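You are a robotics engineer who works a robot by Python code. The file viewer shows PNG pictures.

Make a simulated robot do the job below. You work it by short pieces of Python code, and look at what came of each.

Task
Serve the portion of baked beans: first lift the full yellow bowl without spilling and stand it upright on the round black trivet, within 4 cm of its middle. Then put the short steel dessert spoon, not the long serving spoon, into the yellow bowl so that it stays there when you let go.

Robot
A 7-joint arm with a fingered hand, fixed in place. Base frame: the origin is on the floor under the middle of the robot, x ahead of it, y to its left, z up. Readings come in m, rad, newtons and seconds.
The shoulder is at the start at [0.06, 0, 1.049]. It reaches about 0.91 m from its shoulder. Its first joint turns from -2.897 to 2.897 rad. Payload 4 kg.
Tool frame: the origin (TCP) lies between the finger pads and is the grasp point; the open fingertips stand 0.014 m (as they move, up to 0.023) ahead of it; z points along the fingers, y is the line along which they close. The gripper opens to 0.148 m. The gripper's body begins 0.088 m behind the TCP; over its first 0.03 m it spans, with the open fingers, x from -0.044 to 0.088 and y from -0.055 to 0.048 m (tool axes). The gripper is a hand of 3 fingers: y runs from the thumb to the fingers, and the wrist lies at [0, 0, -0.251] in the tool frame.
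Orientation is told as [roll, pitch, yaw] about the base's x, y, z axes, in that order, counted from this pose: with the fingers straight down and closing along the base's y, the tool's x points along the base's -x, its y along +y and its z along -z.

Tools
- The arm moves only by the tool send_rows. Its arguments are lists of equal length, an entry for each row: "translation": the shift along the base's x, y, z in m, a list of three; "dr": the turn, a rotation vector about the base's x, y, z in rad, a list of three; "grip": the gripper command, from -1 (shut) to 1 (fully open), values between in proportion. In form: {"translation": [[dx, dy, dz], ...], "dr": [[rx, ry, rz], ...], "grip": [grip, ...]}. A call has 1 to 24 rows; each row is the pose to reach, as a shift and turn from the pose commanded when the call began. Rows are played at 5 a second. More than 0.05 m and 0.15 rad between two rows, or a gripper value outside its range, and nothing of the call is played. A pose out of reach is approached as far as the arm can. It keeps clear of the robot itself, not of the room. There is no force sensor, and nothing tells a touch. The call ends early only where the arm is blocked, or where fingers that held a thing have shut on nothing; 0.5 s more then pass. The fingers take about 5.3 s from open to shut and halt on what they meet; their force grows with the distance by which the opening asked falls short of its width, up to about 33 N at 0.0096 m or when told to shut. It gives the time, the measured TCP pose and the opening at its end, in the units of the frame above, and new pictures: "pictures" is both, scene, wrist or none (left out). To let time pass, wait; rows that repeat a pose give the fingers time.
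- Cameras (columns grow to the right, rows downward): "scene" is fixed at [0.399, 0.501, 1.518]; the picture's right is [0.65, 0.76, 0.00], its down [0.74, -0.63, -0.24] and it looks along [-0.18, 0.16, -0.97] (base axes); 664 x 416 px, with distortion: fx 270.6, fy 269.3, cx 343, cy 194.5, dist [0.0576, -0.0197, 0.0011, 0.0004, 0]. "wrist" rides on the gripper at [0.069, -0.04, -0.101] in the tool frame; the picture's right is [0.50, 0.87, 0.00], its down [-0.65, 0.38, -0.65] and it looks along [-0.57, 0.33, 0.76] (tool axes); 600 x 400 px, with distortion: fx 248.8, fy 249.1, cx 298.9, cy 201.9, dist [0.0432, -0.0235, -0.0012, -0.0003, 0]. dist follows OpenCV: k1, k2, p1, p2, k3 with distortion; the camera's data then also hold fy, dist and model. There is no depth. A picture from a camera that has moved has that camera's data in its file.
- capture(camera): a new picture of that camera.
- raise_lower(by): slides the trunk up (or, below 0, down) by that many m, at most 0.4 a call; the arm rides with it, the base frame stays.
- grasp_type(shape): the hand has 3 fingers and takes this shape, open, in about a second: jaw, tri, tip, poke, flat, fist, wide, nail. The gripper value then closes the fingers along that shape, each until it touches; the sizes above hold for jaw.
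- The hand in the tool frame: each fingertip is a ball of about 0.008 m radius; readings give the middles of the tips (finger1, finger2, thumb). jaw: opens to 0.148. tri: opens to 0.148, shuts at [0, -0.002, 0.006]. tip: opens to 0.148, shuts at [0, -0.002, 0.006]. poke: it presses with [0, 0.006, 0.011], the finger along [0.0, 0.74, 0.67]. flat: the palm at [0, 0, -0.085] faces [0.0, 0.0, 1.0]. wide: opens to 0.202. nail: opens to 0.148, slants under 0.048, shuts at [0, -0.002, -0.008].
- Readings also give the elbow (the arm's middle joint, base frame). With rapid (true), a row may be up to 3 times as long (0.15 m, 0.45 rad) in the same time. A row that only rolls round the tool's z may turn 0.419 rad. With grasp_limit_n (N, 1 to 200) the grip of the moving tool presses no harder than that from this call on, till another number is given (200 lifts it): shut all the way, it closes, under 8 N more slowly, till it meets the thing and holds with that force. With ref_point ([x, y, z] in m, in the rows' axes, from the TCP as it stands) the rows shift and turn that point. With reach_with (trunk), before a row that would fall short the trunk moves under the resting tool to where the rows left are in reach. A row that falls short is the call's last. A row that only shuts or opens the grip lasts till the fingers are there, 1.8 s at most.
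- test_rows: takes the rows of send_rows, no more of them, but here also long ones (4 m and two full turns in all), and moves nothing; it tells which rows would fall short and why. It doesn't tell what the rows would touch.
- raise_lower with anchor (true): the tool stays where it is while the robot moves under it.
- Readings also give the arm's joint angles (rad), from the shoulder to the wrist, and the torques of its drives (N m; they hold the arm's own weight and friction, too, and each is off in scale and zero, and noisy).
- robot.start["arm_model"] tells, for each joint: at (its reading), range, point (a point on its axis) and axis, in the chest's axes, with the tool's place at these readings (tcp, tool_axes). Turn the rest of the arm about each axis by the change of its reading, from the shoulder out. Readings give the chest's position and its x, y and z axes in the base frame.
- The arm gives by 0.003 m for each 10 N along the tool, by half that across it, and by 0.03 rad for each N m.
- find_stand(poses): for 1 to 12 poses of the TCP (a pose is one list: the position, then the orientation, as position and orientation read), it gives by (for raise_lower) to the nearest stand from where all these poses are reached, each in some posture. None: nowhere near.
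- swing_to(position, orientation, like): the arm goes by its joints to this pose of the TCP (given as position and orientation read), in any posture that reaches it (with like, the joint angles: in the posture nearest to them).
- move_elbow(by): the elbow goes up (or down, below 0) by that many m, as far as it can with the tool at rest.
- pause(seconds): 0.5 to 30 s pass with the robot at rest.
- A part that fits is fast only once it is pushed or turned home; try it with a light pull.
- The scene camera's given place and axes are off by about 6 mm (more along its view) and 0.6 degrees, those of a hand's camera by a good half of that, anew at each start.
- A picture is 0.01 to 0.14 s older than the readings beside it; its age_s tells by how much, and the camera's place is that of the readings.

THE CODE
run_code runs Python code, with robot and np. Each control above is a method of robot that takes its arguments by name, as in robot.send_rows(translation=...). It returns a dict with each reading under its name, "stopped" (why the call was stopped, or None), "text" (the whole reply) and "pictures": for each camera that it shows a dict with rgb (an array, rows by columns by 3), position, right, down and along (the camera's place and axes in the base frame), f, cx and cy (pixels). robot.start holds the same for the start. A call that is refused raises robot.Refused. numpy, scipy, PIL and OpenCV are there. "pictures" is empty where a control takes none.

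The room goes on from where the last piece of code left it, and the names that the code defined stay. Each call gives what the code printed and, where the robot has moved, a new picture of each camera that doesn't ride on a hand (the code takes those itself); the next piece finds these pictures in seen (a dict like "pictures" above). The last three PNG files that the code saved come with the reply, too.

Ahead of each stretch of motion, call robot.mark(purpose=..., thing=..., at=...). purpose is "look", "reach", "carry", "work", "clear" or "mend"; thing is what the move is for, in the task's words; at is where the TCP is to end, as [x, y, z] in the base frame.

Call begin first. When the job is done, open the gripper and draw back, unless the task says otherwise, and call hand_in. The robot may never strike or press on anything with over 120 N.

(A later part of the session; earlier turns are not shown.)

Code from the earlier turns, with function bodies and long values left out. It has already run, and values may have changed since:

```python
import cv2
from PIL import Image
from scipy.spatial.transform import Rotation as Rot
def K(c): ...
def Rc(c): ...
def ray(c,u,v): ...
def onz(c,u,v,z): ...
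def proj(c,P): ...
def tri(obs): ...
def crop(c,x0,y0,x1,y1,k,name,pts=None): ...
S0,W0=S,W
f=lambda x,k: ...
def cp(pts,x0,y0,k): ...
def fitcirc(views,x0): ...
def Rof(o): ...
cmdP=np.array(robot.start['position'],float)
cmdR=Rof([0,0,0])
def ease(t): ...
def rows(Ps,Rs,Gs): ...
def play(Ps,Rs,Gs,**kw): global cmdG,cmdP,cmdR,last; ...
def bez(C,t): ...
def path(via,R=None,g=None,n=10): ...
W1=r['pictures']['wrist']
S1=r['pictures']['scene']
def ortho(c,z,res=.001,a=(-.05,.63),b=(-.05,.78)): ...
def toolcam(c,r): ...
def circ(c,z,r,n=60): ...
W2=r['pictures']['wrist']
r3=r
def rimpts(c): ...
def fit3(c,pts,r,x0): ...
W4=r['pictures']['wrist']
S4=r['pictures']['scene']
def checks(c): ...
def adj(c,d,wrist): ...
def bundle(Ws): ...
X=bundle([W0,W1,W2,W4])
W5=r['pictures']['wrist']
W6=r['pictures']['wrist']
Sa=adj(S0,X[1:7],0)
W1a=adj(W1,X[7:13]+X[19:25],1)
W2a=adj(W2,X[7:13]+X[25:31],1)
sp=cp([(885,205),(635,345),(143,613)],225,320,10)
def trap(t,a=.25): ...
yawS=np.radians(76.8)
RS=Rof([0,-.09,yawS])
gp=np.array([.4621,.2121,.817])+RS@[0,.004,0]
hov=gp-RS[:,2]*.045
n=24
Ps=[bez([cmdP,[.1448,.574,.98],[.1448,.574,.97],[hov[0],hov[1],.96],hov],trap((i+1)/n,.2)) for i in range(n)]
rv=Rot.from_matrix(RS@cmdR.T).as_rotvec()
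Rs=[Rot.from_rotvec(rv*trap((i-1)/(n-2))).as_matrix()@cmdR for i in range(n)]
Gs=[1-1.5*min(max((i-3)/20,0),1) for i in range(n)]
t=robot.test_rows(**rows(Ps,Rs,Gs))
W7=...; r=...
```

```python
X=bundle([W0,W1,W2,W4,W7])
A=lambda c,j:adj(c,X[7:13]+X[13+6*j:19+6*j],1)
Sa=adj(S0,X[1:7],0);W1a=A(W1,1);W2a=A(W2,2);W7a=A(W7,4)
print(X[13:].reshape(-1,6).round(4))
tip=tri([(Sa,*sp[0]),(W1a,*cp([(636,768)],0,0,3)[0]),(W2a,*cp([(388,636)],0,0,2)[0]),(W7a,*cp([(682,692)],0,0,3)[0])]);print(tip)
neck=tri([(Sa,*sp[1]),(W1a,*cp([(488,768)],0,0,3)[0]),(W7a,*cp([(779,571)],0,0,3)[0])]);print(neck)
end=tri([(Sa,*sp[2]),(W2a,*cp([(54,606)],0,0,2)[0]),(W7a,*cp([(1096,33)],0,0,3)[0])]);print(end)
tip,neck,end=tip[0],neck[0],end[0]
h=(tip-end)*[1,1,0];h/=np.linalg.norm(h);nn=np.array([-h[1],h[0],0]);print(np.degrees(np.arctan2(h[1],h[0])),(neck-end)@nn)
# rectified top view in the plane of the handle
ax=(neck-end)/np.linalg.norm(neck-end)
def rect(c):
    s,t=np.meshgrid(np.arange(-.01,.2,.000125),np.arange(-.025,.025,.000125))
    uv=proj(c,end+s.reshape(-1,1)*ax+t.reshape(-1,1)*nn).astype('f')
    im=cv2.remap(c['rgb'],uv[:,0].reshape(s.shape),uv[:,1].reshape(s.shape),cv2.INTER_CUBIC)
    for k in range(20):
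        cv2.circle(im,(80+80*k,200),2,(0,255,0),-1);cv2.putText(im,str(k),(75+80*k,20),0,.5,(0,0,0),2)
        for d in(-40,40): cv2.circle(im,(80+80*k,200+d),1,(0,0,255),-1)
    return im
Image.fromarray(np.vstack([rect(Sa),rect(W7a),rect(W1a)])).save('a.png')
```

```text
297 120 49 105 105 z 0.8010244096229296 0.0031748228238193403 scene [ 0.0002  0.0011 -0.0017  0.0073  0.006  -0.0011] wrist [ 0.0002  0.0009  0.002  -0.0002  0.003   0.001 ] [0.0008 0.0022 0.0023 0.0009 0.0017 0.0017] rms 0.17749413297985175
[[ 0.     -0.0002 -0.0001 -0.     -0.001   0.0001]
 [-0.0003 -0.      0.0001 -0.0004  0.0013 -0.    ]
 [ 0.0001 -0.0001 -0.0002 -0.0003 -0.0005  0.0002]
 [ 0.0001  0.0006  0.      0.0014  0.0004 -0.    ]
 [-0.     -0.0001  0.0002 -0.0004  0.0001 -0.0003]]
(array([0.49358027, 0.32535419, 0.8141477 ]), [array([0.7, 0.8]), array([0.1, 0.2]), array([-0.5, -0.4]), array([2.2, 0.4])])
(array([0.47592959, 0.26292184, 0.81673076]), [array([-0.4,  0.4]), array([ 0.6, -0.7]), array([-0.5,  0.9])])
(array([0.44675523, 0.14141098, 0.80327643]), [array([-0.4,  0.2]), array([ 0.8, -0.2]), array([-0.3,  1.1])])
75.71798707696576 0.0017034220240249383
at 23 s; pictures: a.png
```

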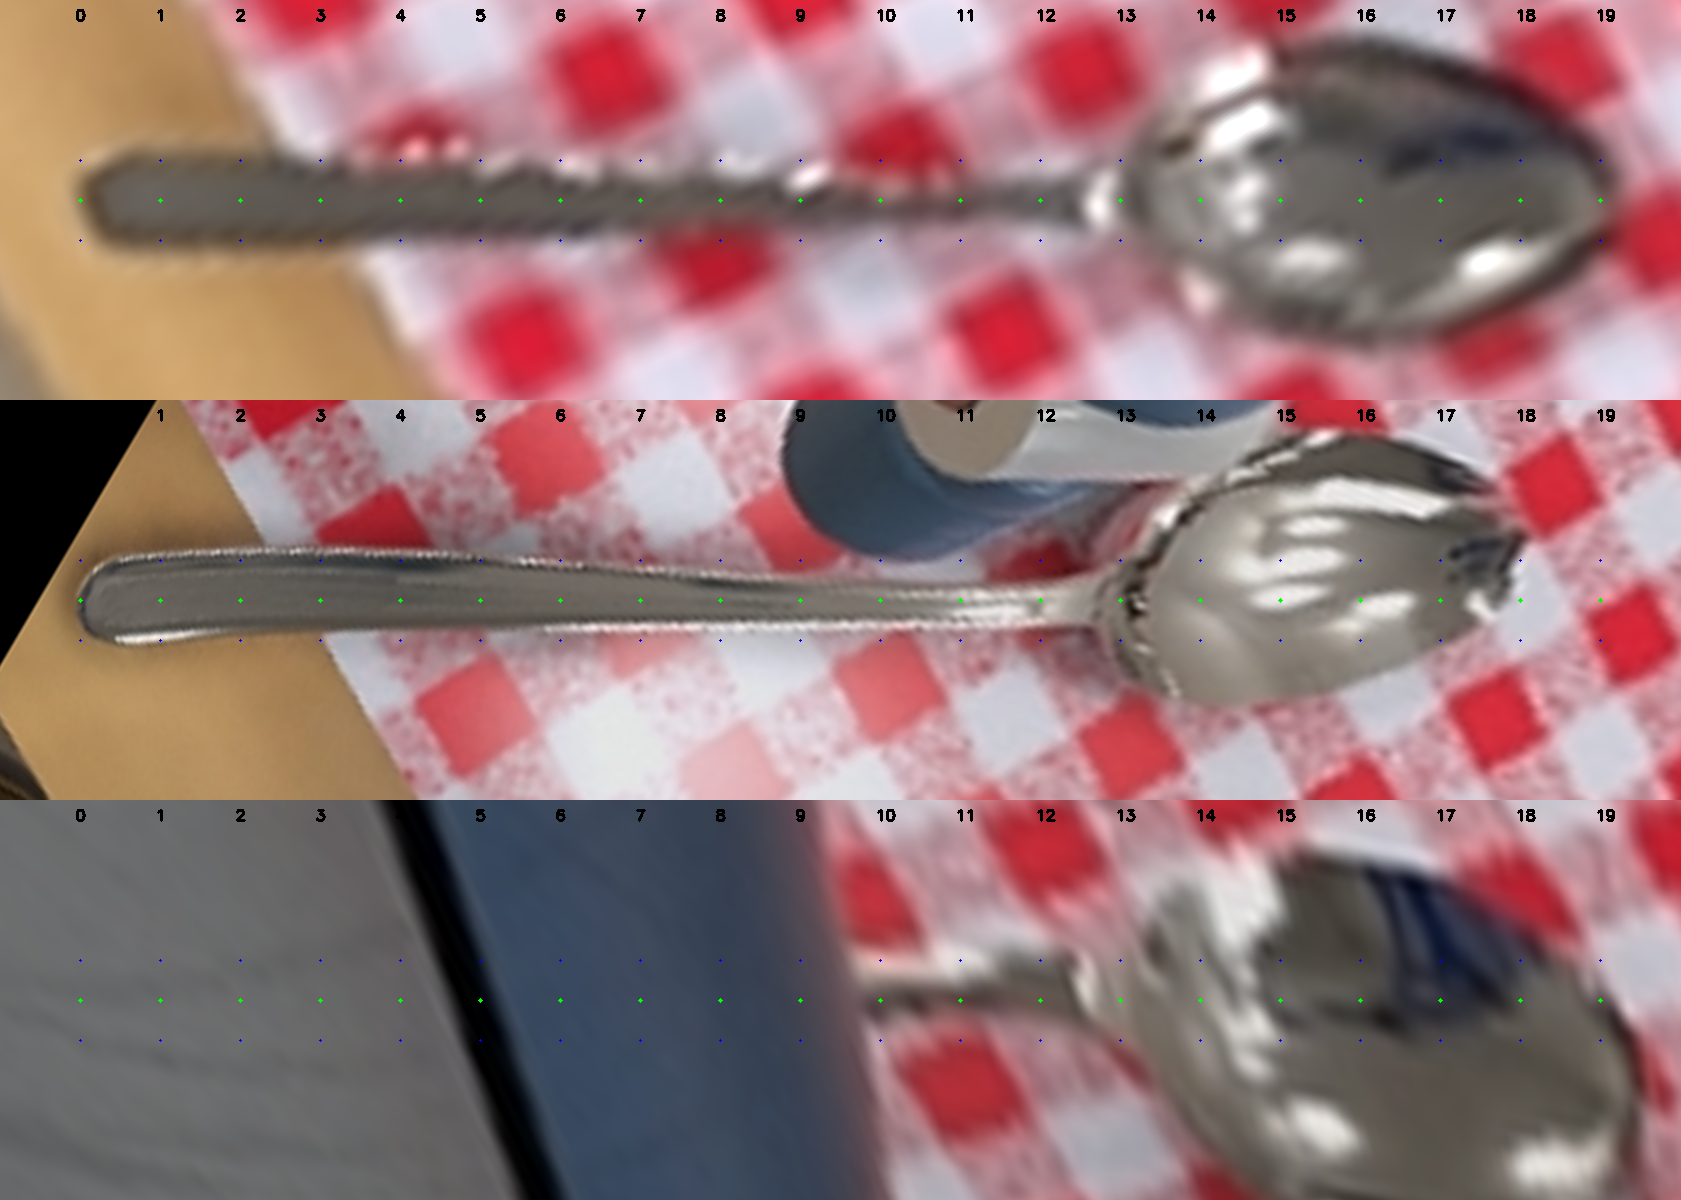

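View /workdir/runs/start0/a.png

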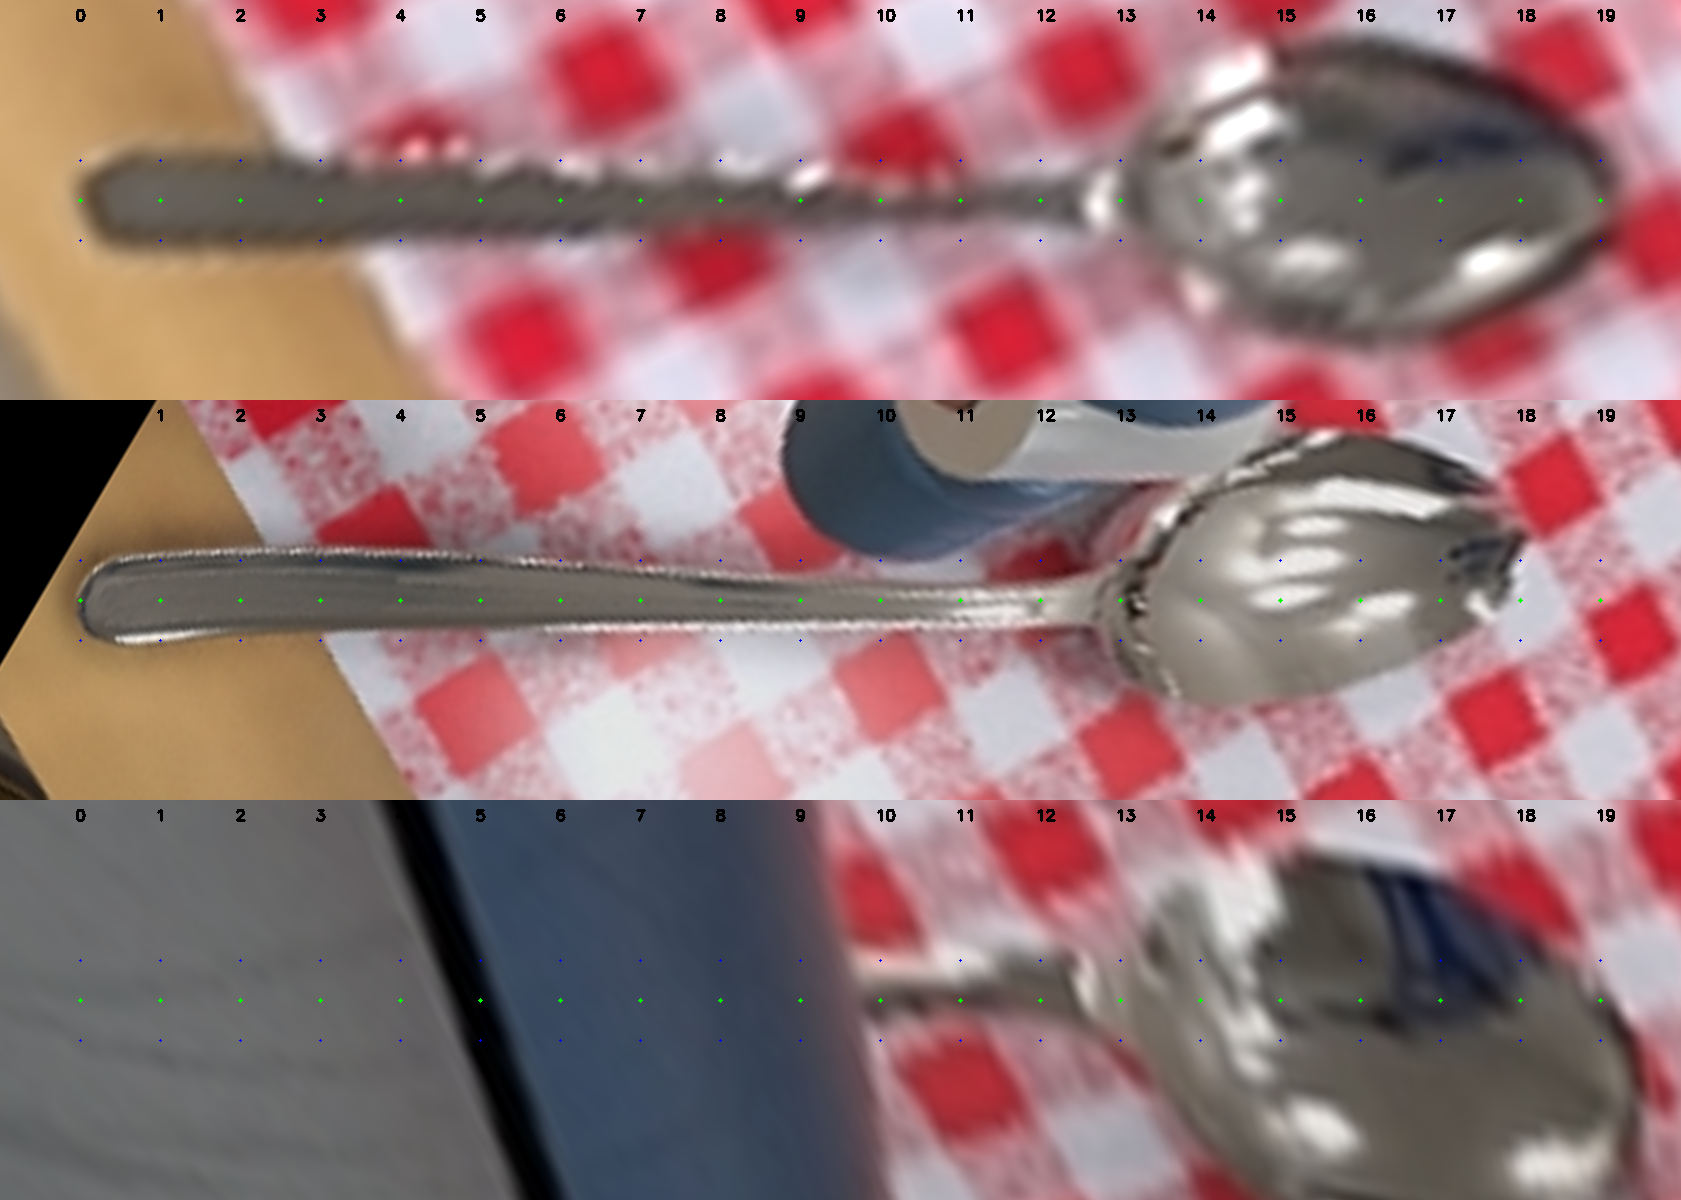

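```python
crop(W2,15,285,55,320,16,'a.png',proj(W2a,[end,end+ax*.01,end+[0,0,.004]]))
crop(W2,150,290,200,335,16,'b.png',proj(W2a,[tip,neck]))
crop(W1,135,230,220,275,12,'c.png',proj(W1a,[tip,neck,end+ax*.1,end+ax*.11]))
ims=[Image.open(n) for n in('a.png','b.png','c.png')]
o=Image.new('RGB',(1680,1660));o.paste(ims[0],(0,0));o.paste(ims[1],(650,0));o.paste(ims[2],(0,720))
Sm=dict(Sa);Sm['rgb']=np.mean([c['rgb'] for c in(S0,S1,S4,r3['pictures']['scene'],robot.start['pictures']['scene'])],0).astype('u1')
o.paste(Image.fromarray(rect(Sm)),(0,1260));o.save('d.png')
import os
for n in 'abc': os.remove(n+'.png')
print((W7a['position']-end)@nn,W7a['position'])
```

```text
-0.03330483514992659 [0.47736129 0.12663681 0.95674622]
at 23 s; pictures: d.png
```

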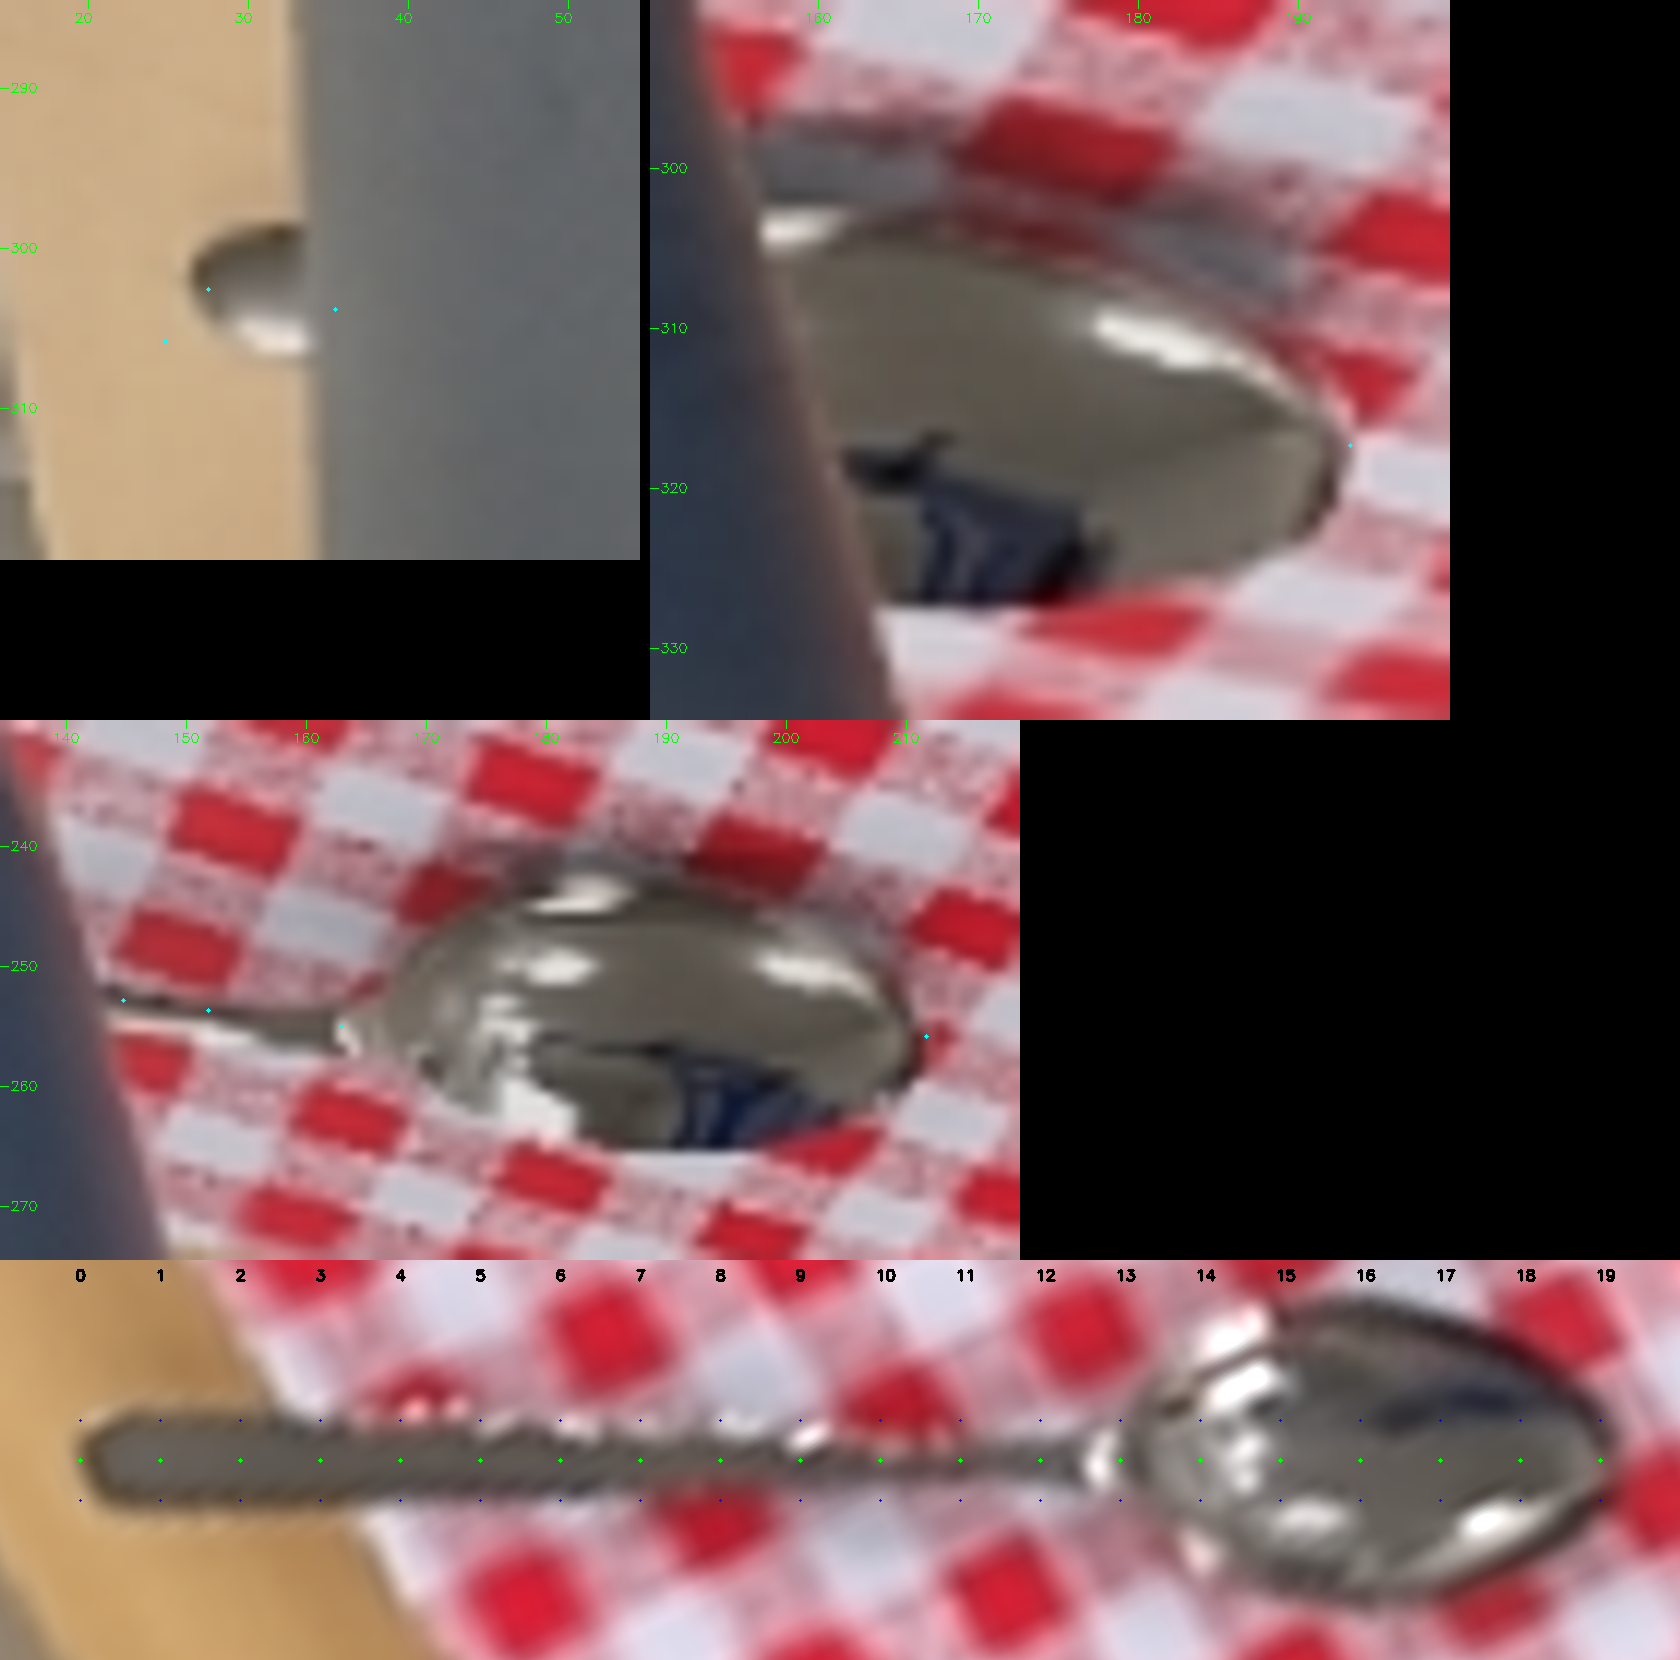

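```python
yawS=np.arctan2(ax[1],ax[0]);RS=Rof([0,-.14,yawS])
hp=end+ax*.077;hp[2]=.8112
gp=hp-RS@[0,-.004,.0055]
print(gp)
robot.mark(purpose='reach',thing='short steel dessert spoon',at=gp.round(4).tolist())
r=play(*path([gp+[0,0,.02],gp],RS,-.62,n=6),pictures='wrist');W8=r['pictures']['wrist'];r8=r
def tipsW(r): return np.array(r['position'])+np.array(r['fingertips'])@Rof(r['orientation']).T
print(tipsW(r))
W8a=adj(W8,X[7:13],1)
crop(W8,0,0,600,400,3,'a.png',proj(W8a,np.vstack([tipsW(r),hp,neck,tip,end])))
Image.fromarray(np.vstack([rect(W7a),rect(W8a)])).save('b.png')
```

```text
[0.46055986 0.21604051 0.81664619]
time_s: 25.5
position: [0.4612, 0.216, 0.8183]
orientation: [-0.003, -0.135, 1.338]
opening: 0.0286
shape: jaw
fingertips: [[0.018, 0.0111, 0.0048], [-0.0183, 0.0102, 0.0064], [0.0001, -0.0215, 0.0061]]
joint angles: [-0.291, 0.595, 0.178, 1.939, 0.012, 0.529, -2.482]
joint torques: [0.15, -12.2, 0.51, -2.98, -0.11, 0.08, 0.0]
elbow: [0.2665, 0.0666, 1.3088]
joints allow a turn about the tool's z of: [6.283, -1.396]
trunk travel left (down, up): [-0.484, 0.106]
chest position: [0.0007, 0.0013, 1.0492]
chest axes: [[1.0, 0.0, 0.0001], [0.0, 1.0, -0.0001], [-0.0001, 0.0001, 1.0]]
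[[0.44644875 0.2018353  0.81108807]
 [0.45567692 0.23683518 0.81439094]
 [0.48230229 0.21172975 0.81230598]]
at 26 s; pictures: scene, a.png, b.png
```

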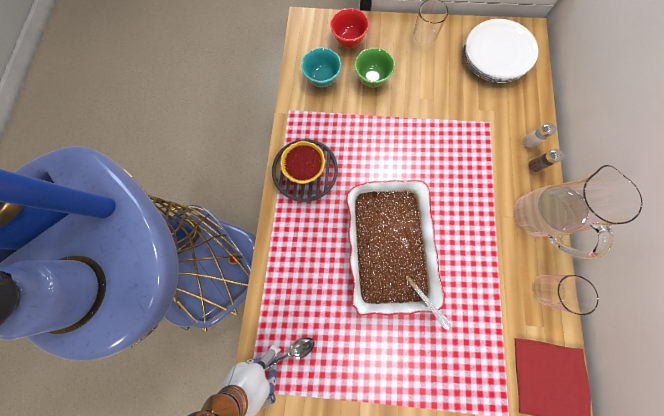

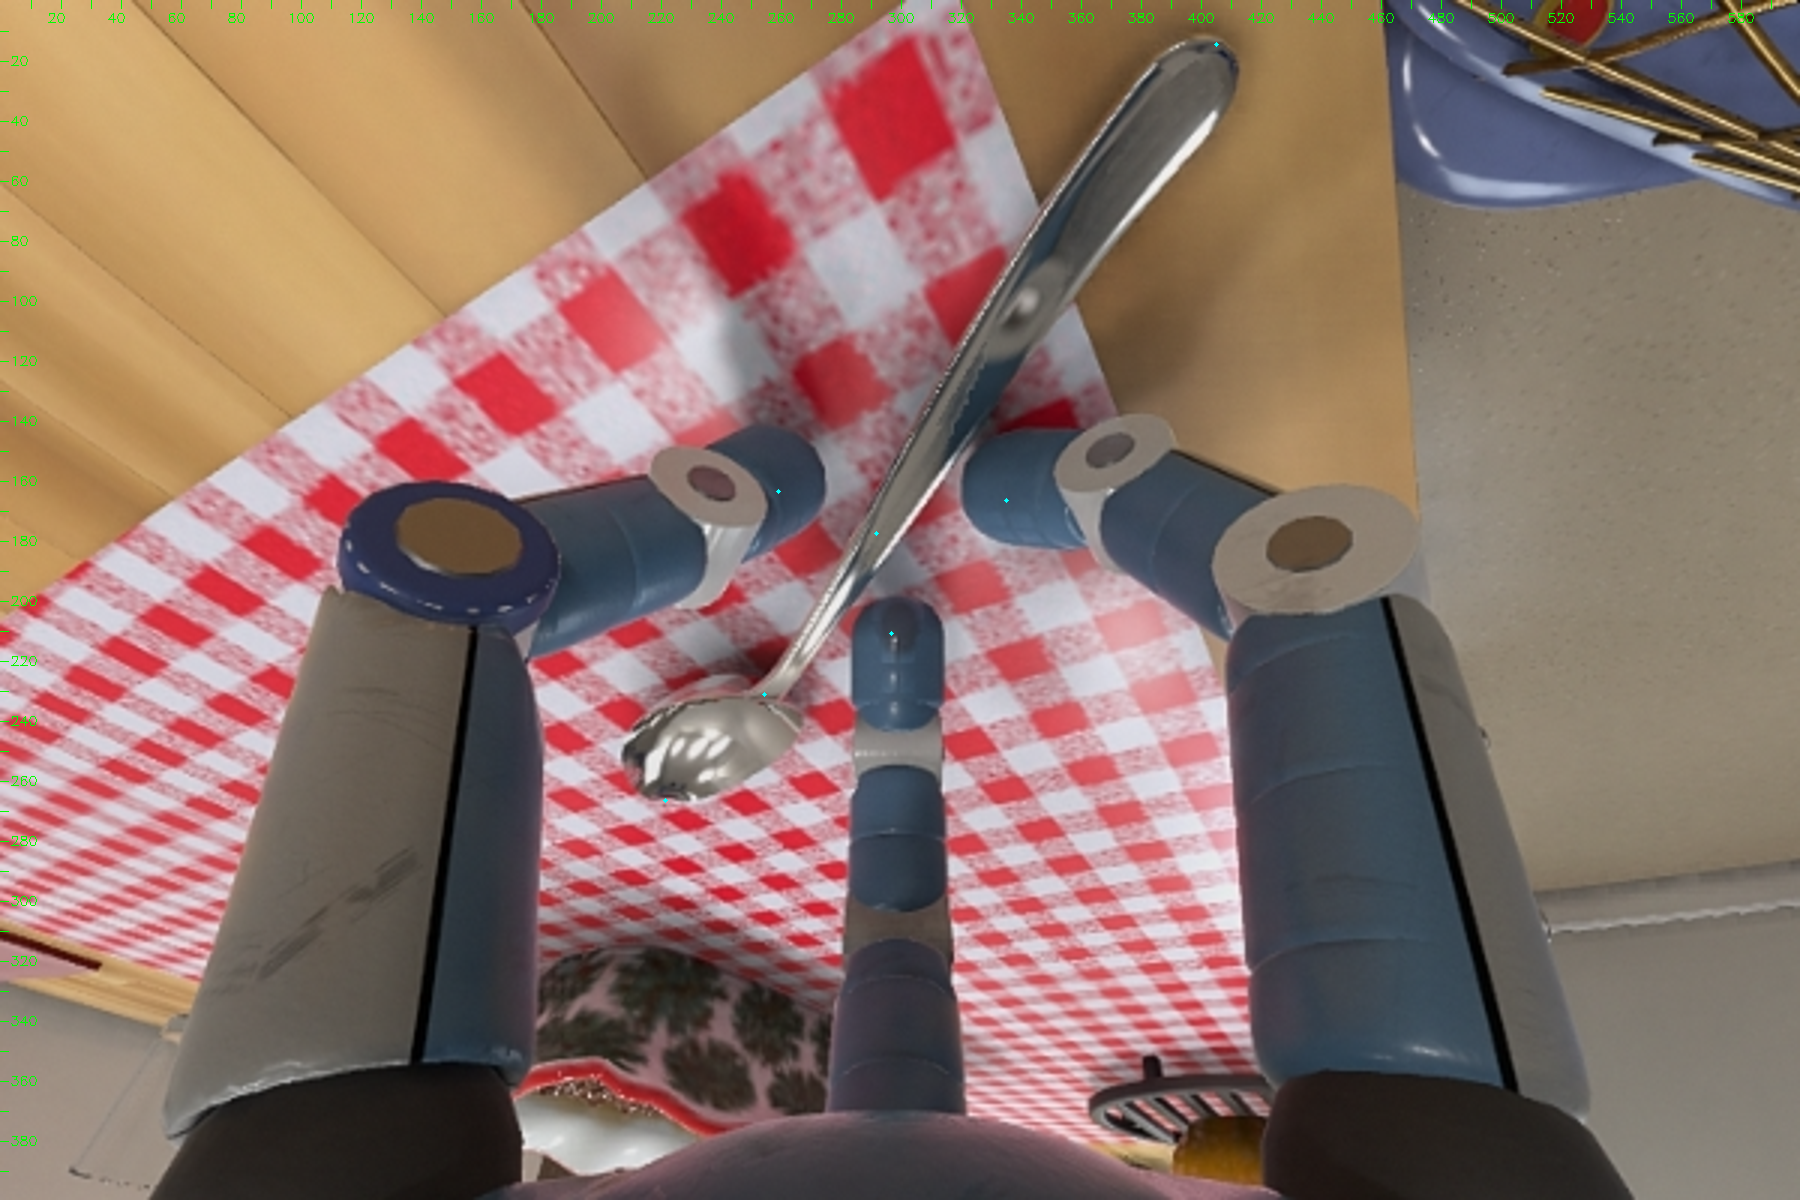

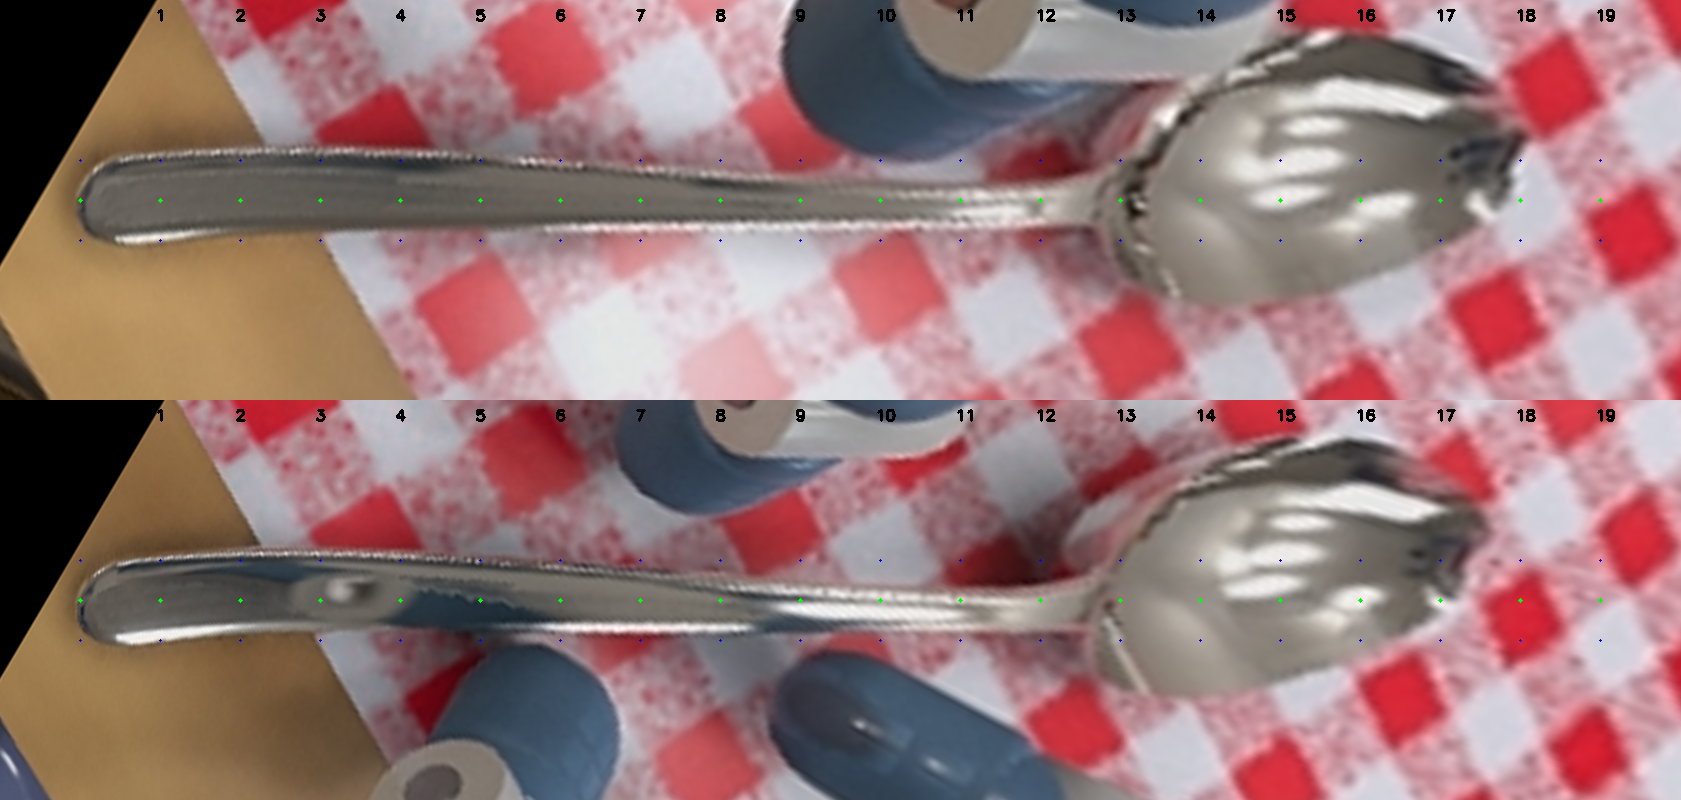

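```python
g2=cmdP+[0,0,-.0008]
robot.mark(purpose='reach',thing='short steel dessert spoon',at=g2.round(4).tolist())
r=play([g2,g2],[cmdR]*2,[-.7,-1],grasp_limit_n=8,pictures='wrist');W9=r['pictures']['wrist'];r9=r
print(tipsW(r))
W9a=adj(W9,X[7:13],1)
crop(W9,0,0,600,400,3,'a.png',proj(W9a,np.vstack([tipsW(r),hp,neck,tip,end])))
```

```text
time_s: 28.2
position: [0.4607, 0.2173, 0.8153]
orientation: [-0.002, -0.138, 1.336]
opening: 0.008
shape: jaw
fingertips: [[0.0021, 0.0013, 0.0054], [-0.0096, 0.0029, 0.0038], [0.0004, -0.0124, 0.0042]]
joint angles: [-0.291, 0.599, 0.178, 1.941, 0.012, 0.524, -2.482]
joint torques: [0.2, -13.85, 1.12, -3.47, -0.03, -0.09, -0.06]
elbow: [0.2703, 0.0681, 1.3044]
joints allow a turn about the tool's z of: [6.283, -1.396]
trunk travel left (down, up): [-0.484, 0.106]
chest position: [0.0008, 0.0014, 1.049]
chest axes: [[1.0, 0.0, -0.0001], [0.0, 1.0, -0.0001], [0.0001, 0.0001, 1.0]]
[[0.45913517 0.21629976 0.80965989]
 [0.46022092 0.2277299  0.81285099]
 [0.47280936 0.21458652 0.81110948]]
at 28 s; pictures: scene, a.png
```

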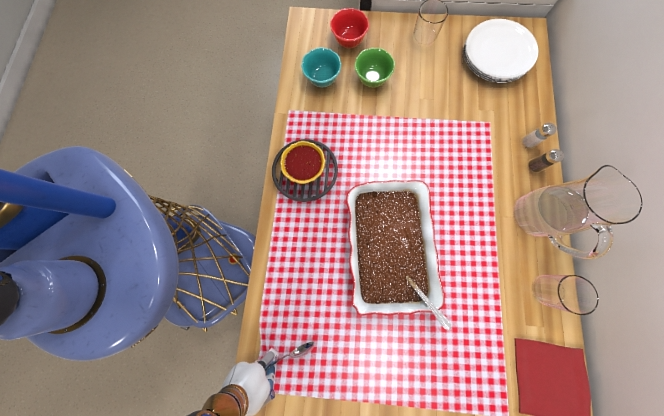

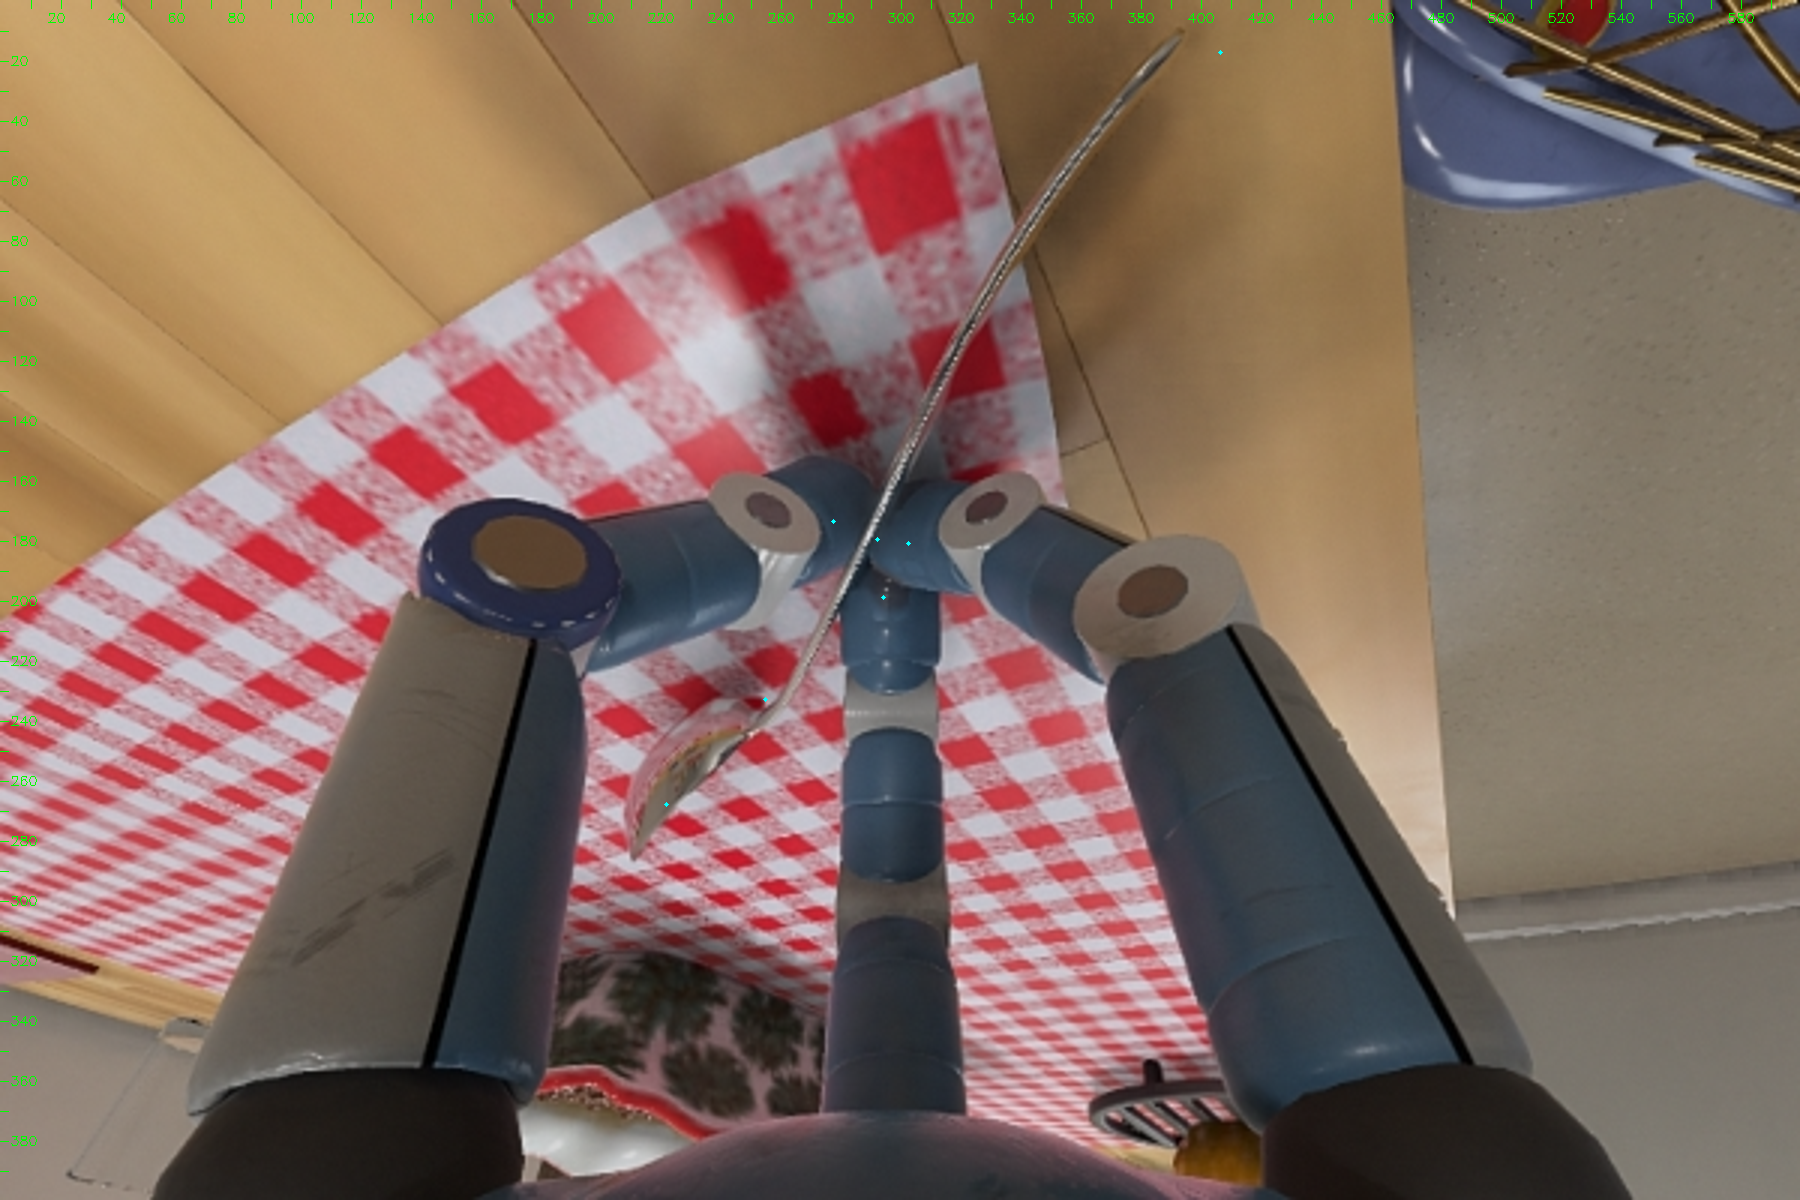

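```python
robot.mark(purpose='carry',thing='short steel dessert spoon',at=(cmdP+[0,0,.022]).round(4).tolist())
r=play(*path([cmdP+[0,0,.022]],n=4),pictures='both');W10=r['pictures']['wrist'];S10=r['pictures']['scene'];r10=r
W10a=adj(W10,X[7:13],1)
crop(W10,0,0,600,400,3,'a.png');crop(S10,225,310,335,410,10,'b.png')
```

```text
time_s: 29.6
position: [0.4611, 0.2174, 0.8375]
orientation: [-0.002, -0.138, 1.336]
opening: 0.0057
shape: jaw
fingertips: [[0.0023, 0.0008, 0.0066], [-0.0085, 0.004, 0.0045], [0.0004, -0.0114, 0.0054]]
joint angles: [-0.283, 0.552, 0.188, 1.936, 0.014, 0.576, -2.477]
joint torques: [0.48, -13.42, 1.17, -4.21, 0.0, -0.02, -0.09]
elbow: [0.2577, 0.0625, 1.3161]
joints allow a turn about the tool's z of: [6.283, -1.396]
trunk travel left (down, up): [-0.484, 0.106]
chest position: [0.0008, 0.0013, 1.0491]
chest axes: [[1.0, 0.0, -0.0001], [0.0, 1.0, 0.0], [0.0001, 0.0, 1.0]]
at 30 s; pictures: scene, a.png, b.png
```

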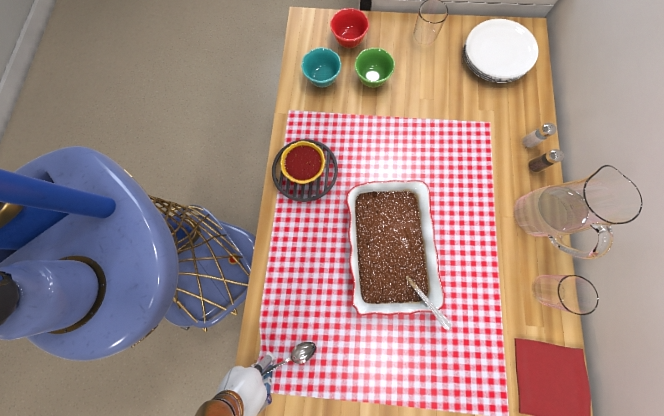

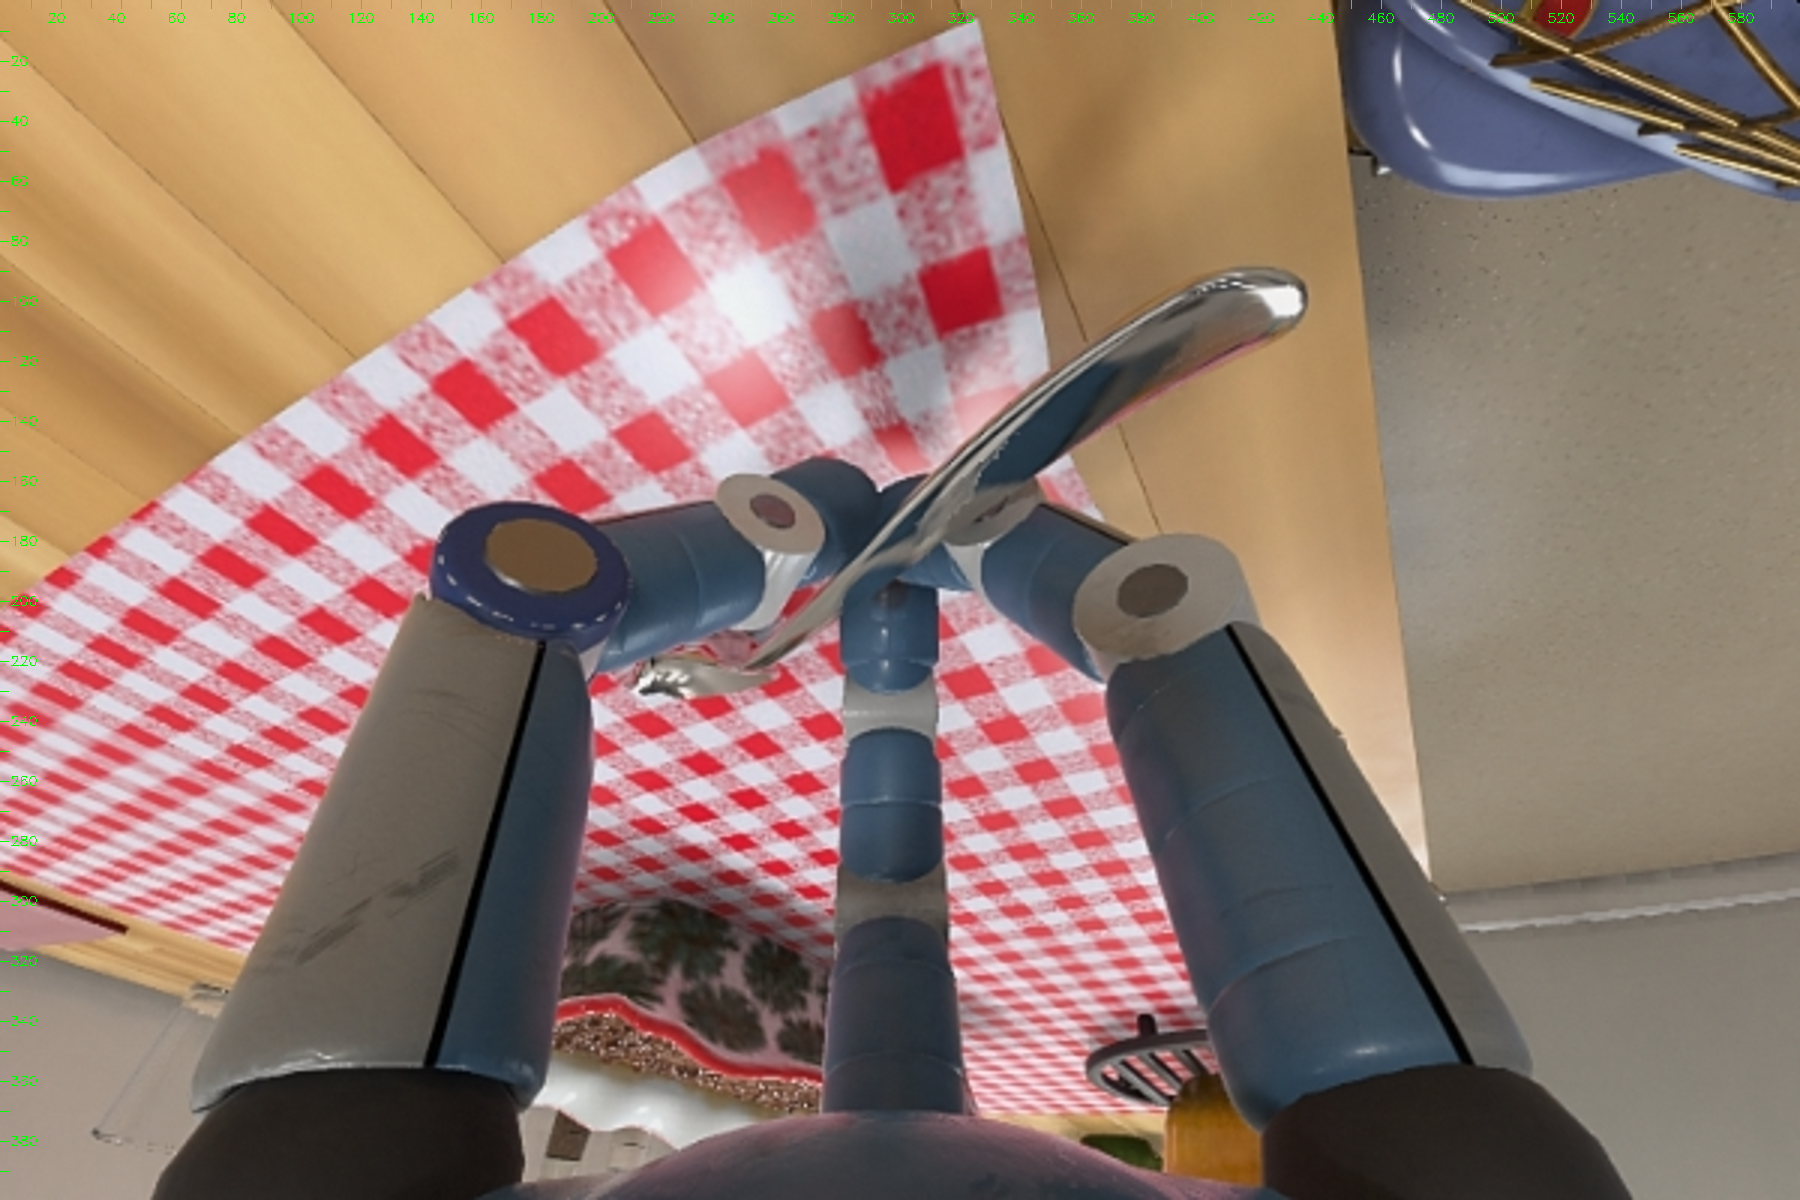

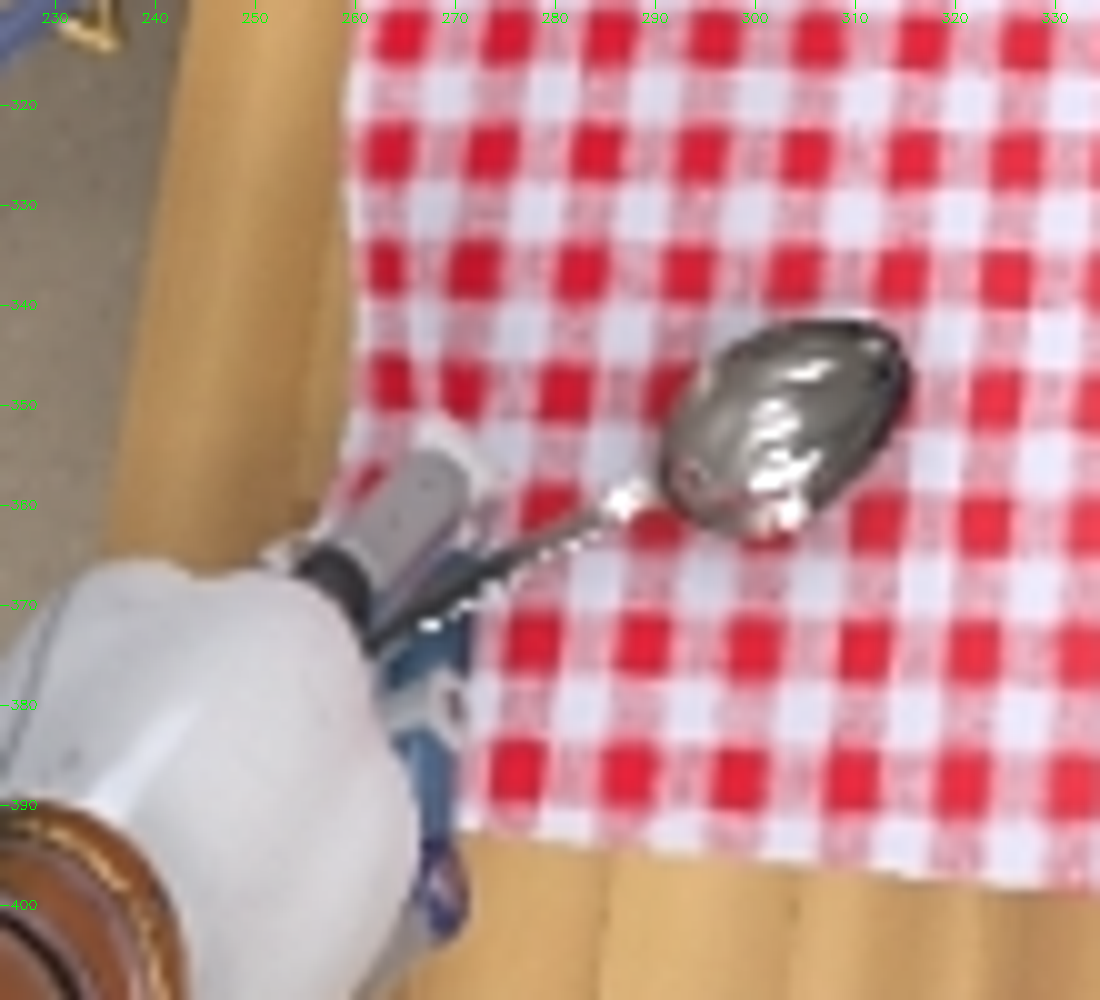

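```python
robot.mark(purpose='mend',thing='short steel dessert spoon',at=g2.round(4).tolist())
Ps,Rs,Gs=path([g2],n=4)
r=play(Ps+[g2],Rs+[cmdR],Gs+[-.62],pictures='both');W11=r['pictures']['wrist'];S11=r['pictures']['scene'];r11=r
W11a=adj(W11,X[7:13],1);S11a=adj(S11,X[1:7],0)
print(tipsW(r))
crop(W11,0,0,600,400,3,'a.png',proj(W11a,np.vstack([tipsW(r),hp,neck,tip,end])));crop(S11,225,310,335,410,10,'b.png')
Image.fromarray(np.vstack([rect(S11a),rect(W11a)])).save('c.png')
```

```text
time_s: 31.6
position: [0.462, 0.2163, 0.8177]
orientation: [-0.004, -0.138, 1.336]
opening: 0.0294
shape: jaw
fingertips: [[0.0179, 0.0114, 0.0037], [-0.0194, 0.0109, 0.006], [0.0001, -0.0227, 0.0061]]
joint angles: [-0.284, 0.599, 0.187, 1.937, 0.003, 0.525, -2.475]
joint torques: [0.71, -12.4, 0.51, -2.18, -0.25, 0.53, -0.08]
elbow: [0.2687, 0.0686, 1.3054]
joints allow a turn about the tool's z of: [6.283, -1.396]
trunk travel left (down, up): [-0.484, 0.106]
chest position: [0.0007, 0.0014, 1.0491]
chest axes: [[1.0, 0.0001, 0.0], [-0.0001, 1.0, -0.0002], [0.0, 0.0002, 1.0]]
[[0.4469224  0.20220645 0.81152767]
 [0.45608632 0.2383271  0.81438261]
 [0.48426997 0.21172095 0.81173422]]
at 32 s; pictures: scene, a.png, b.png, c.png
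```

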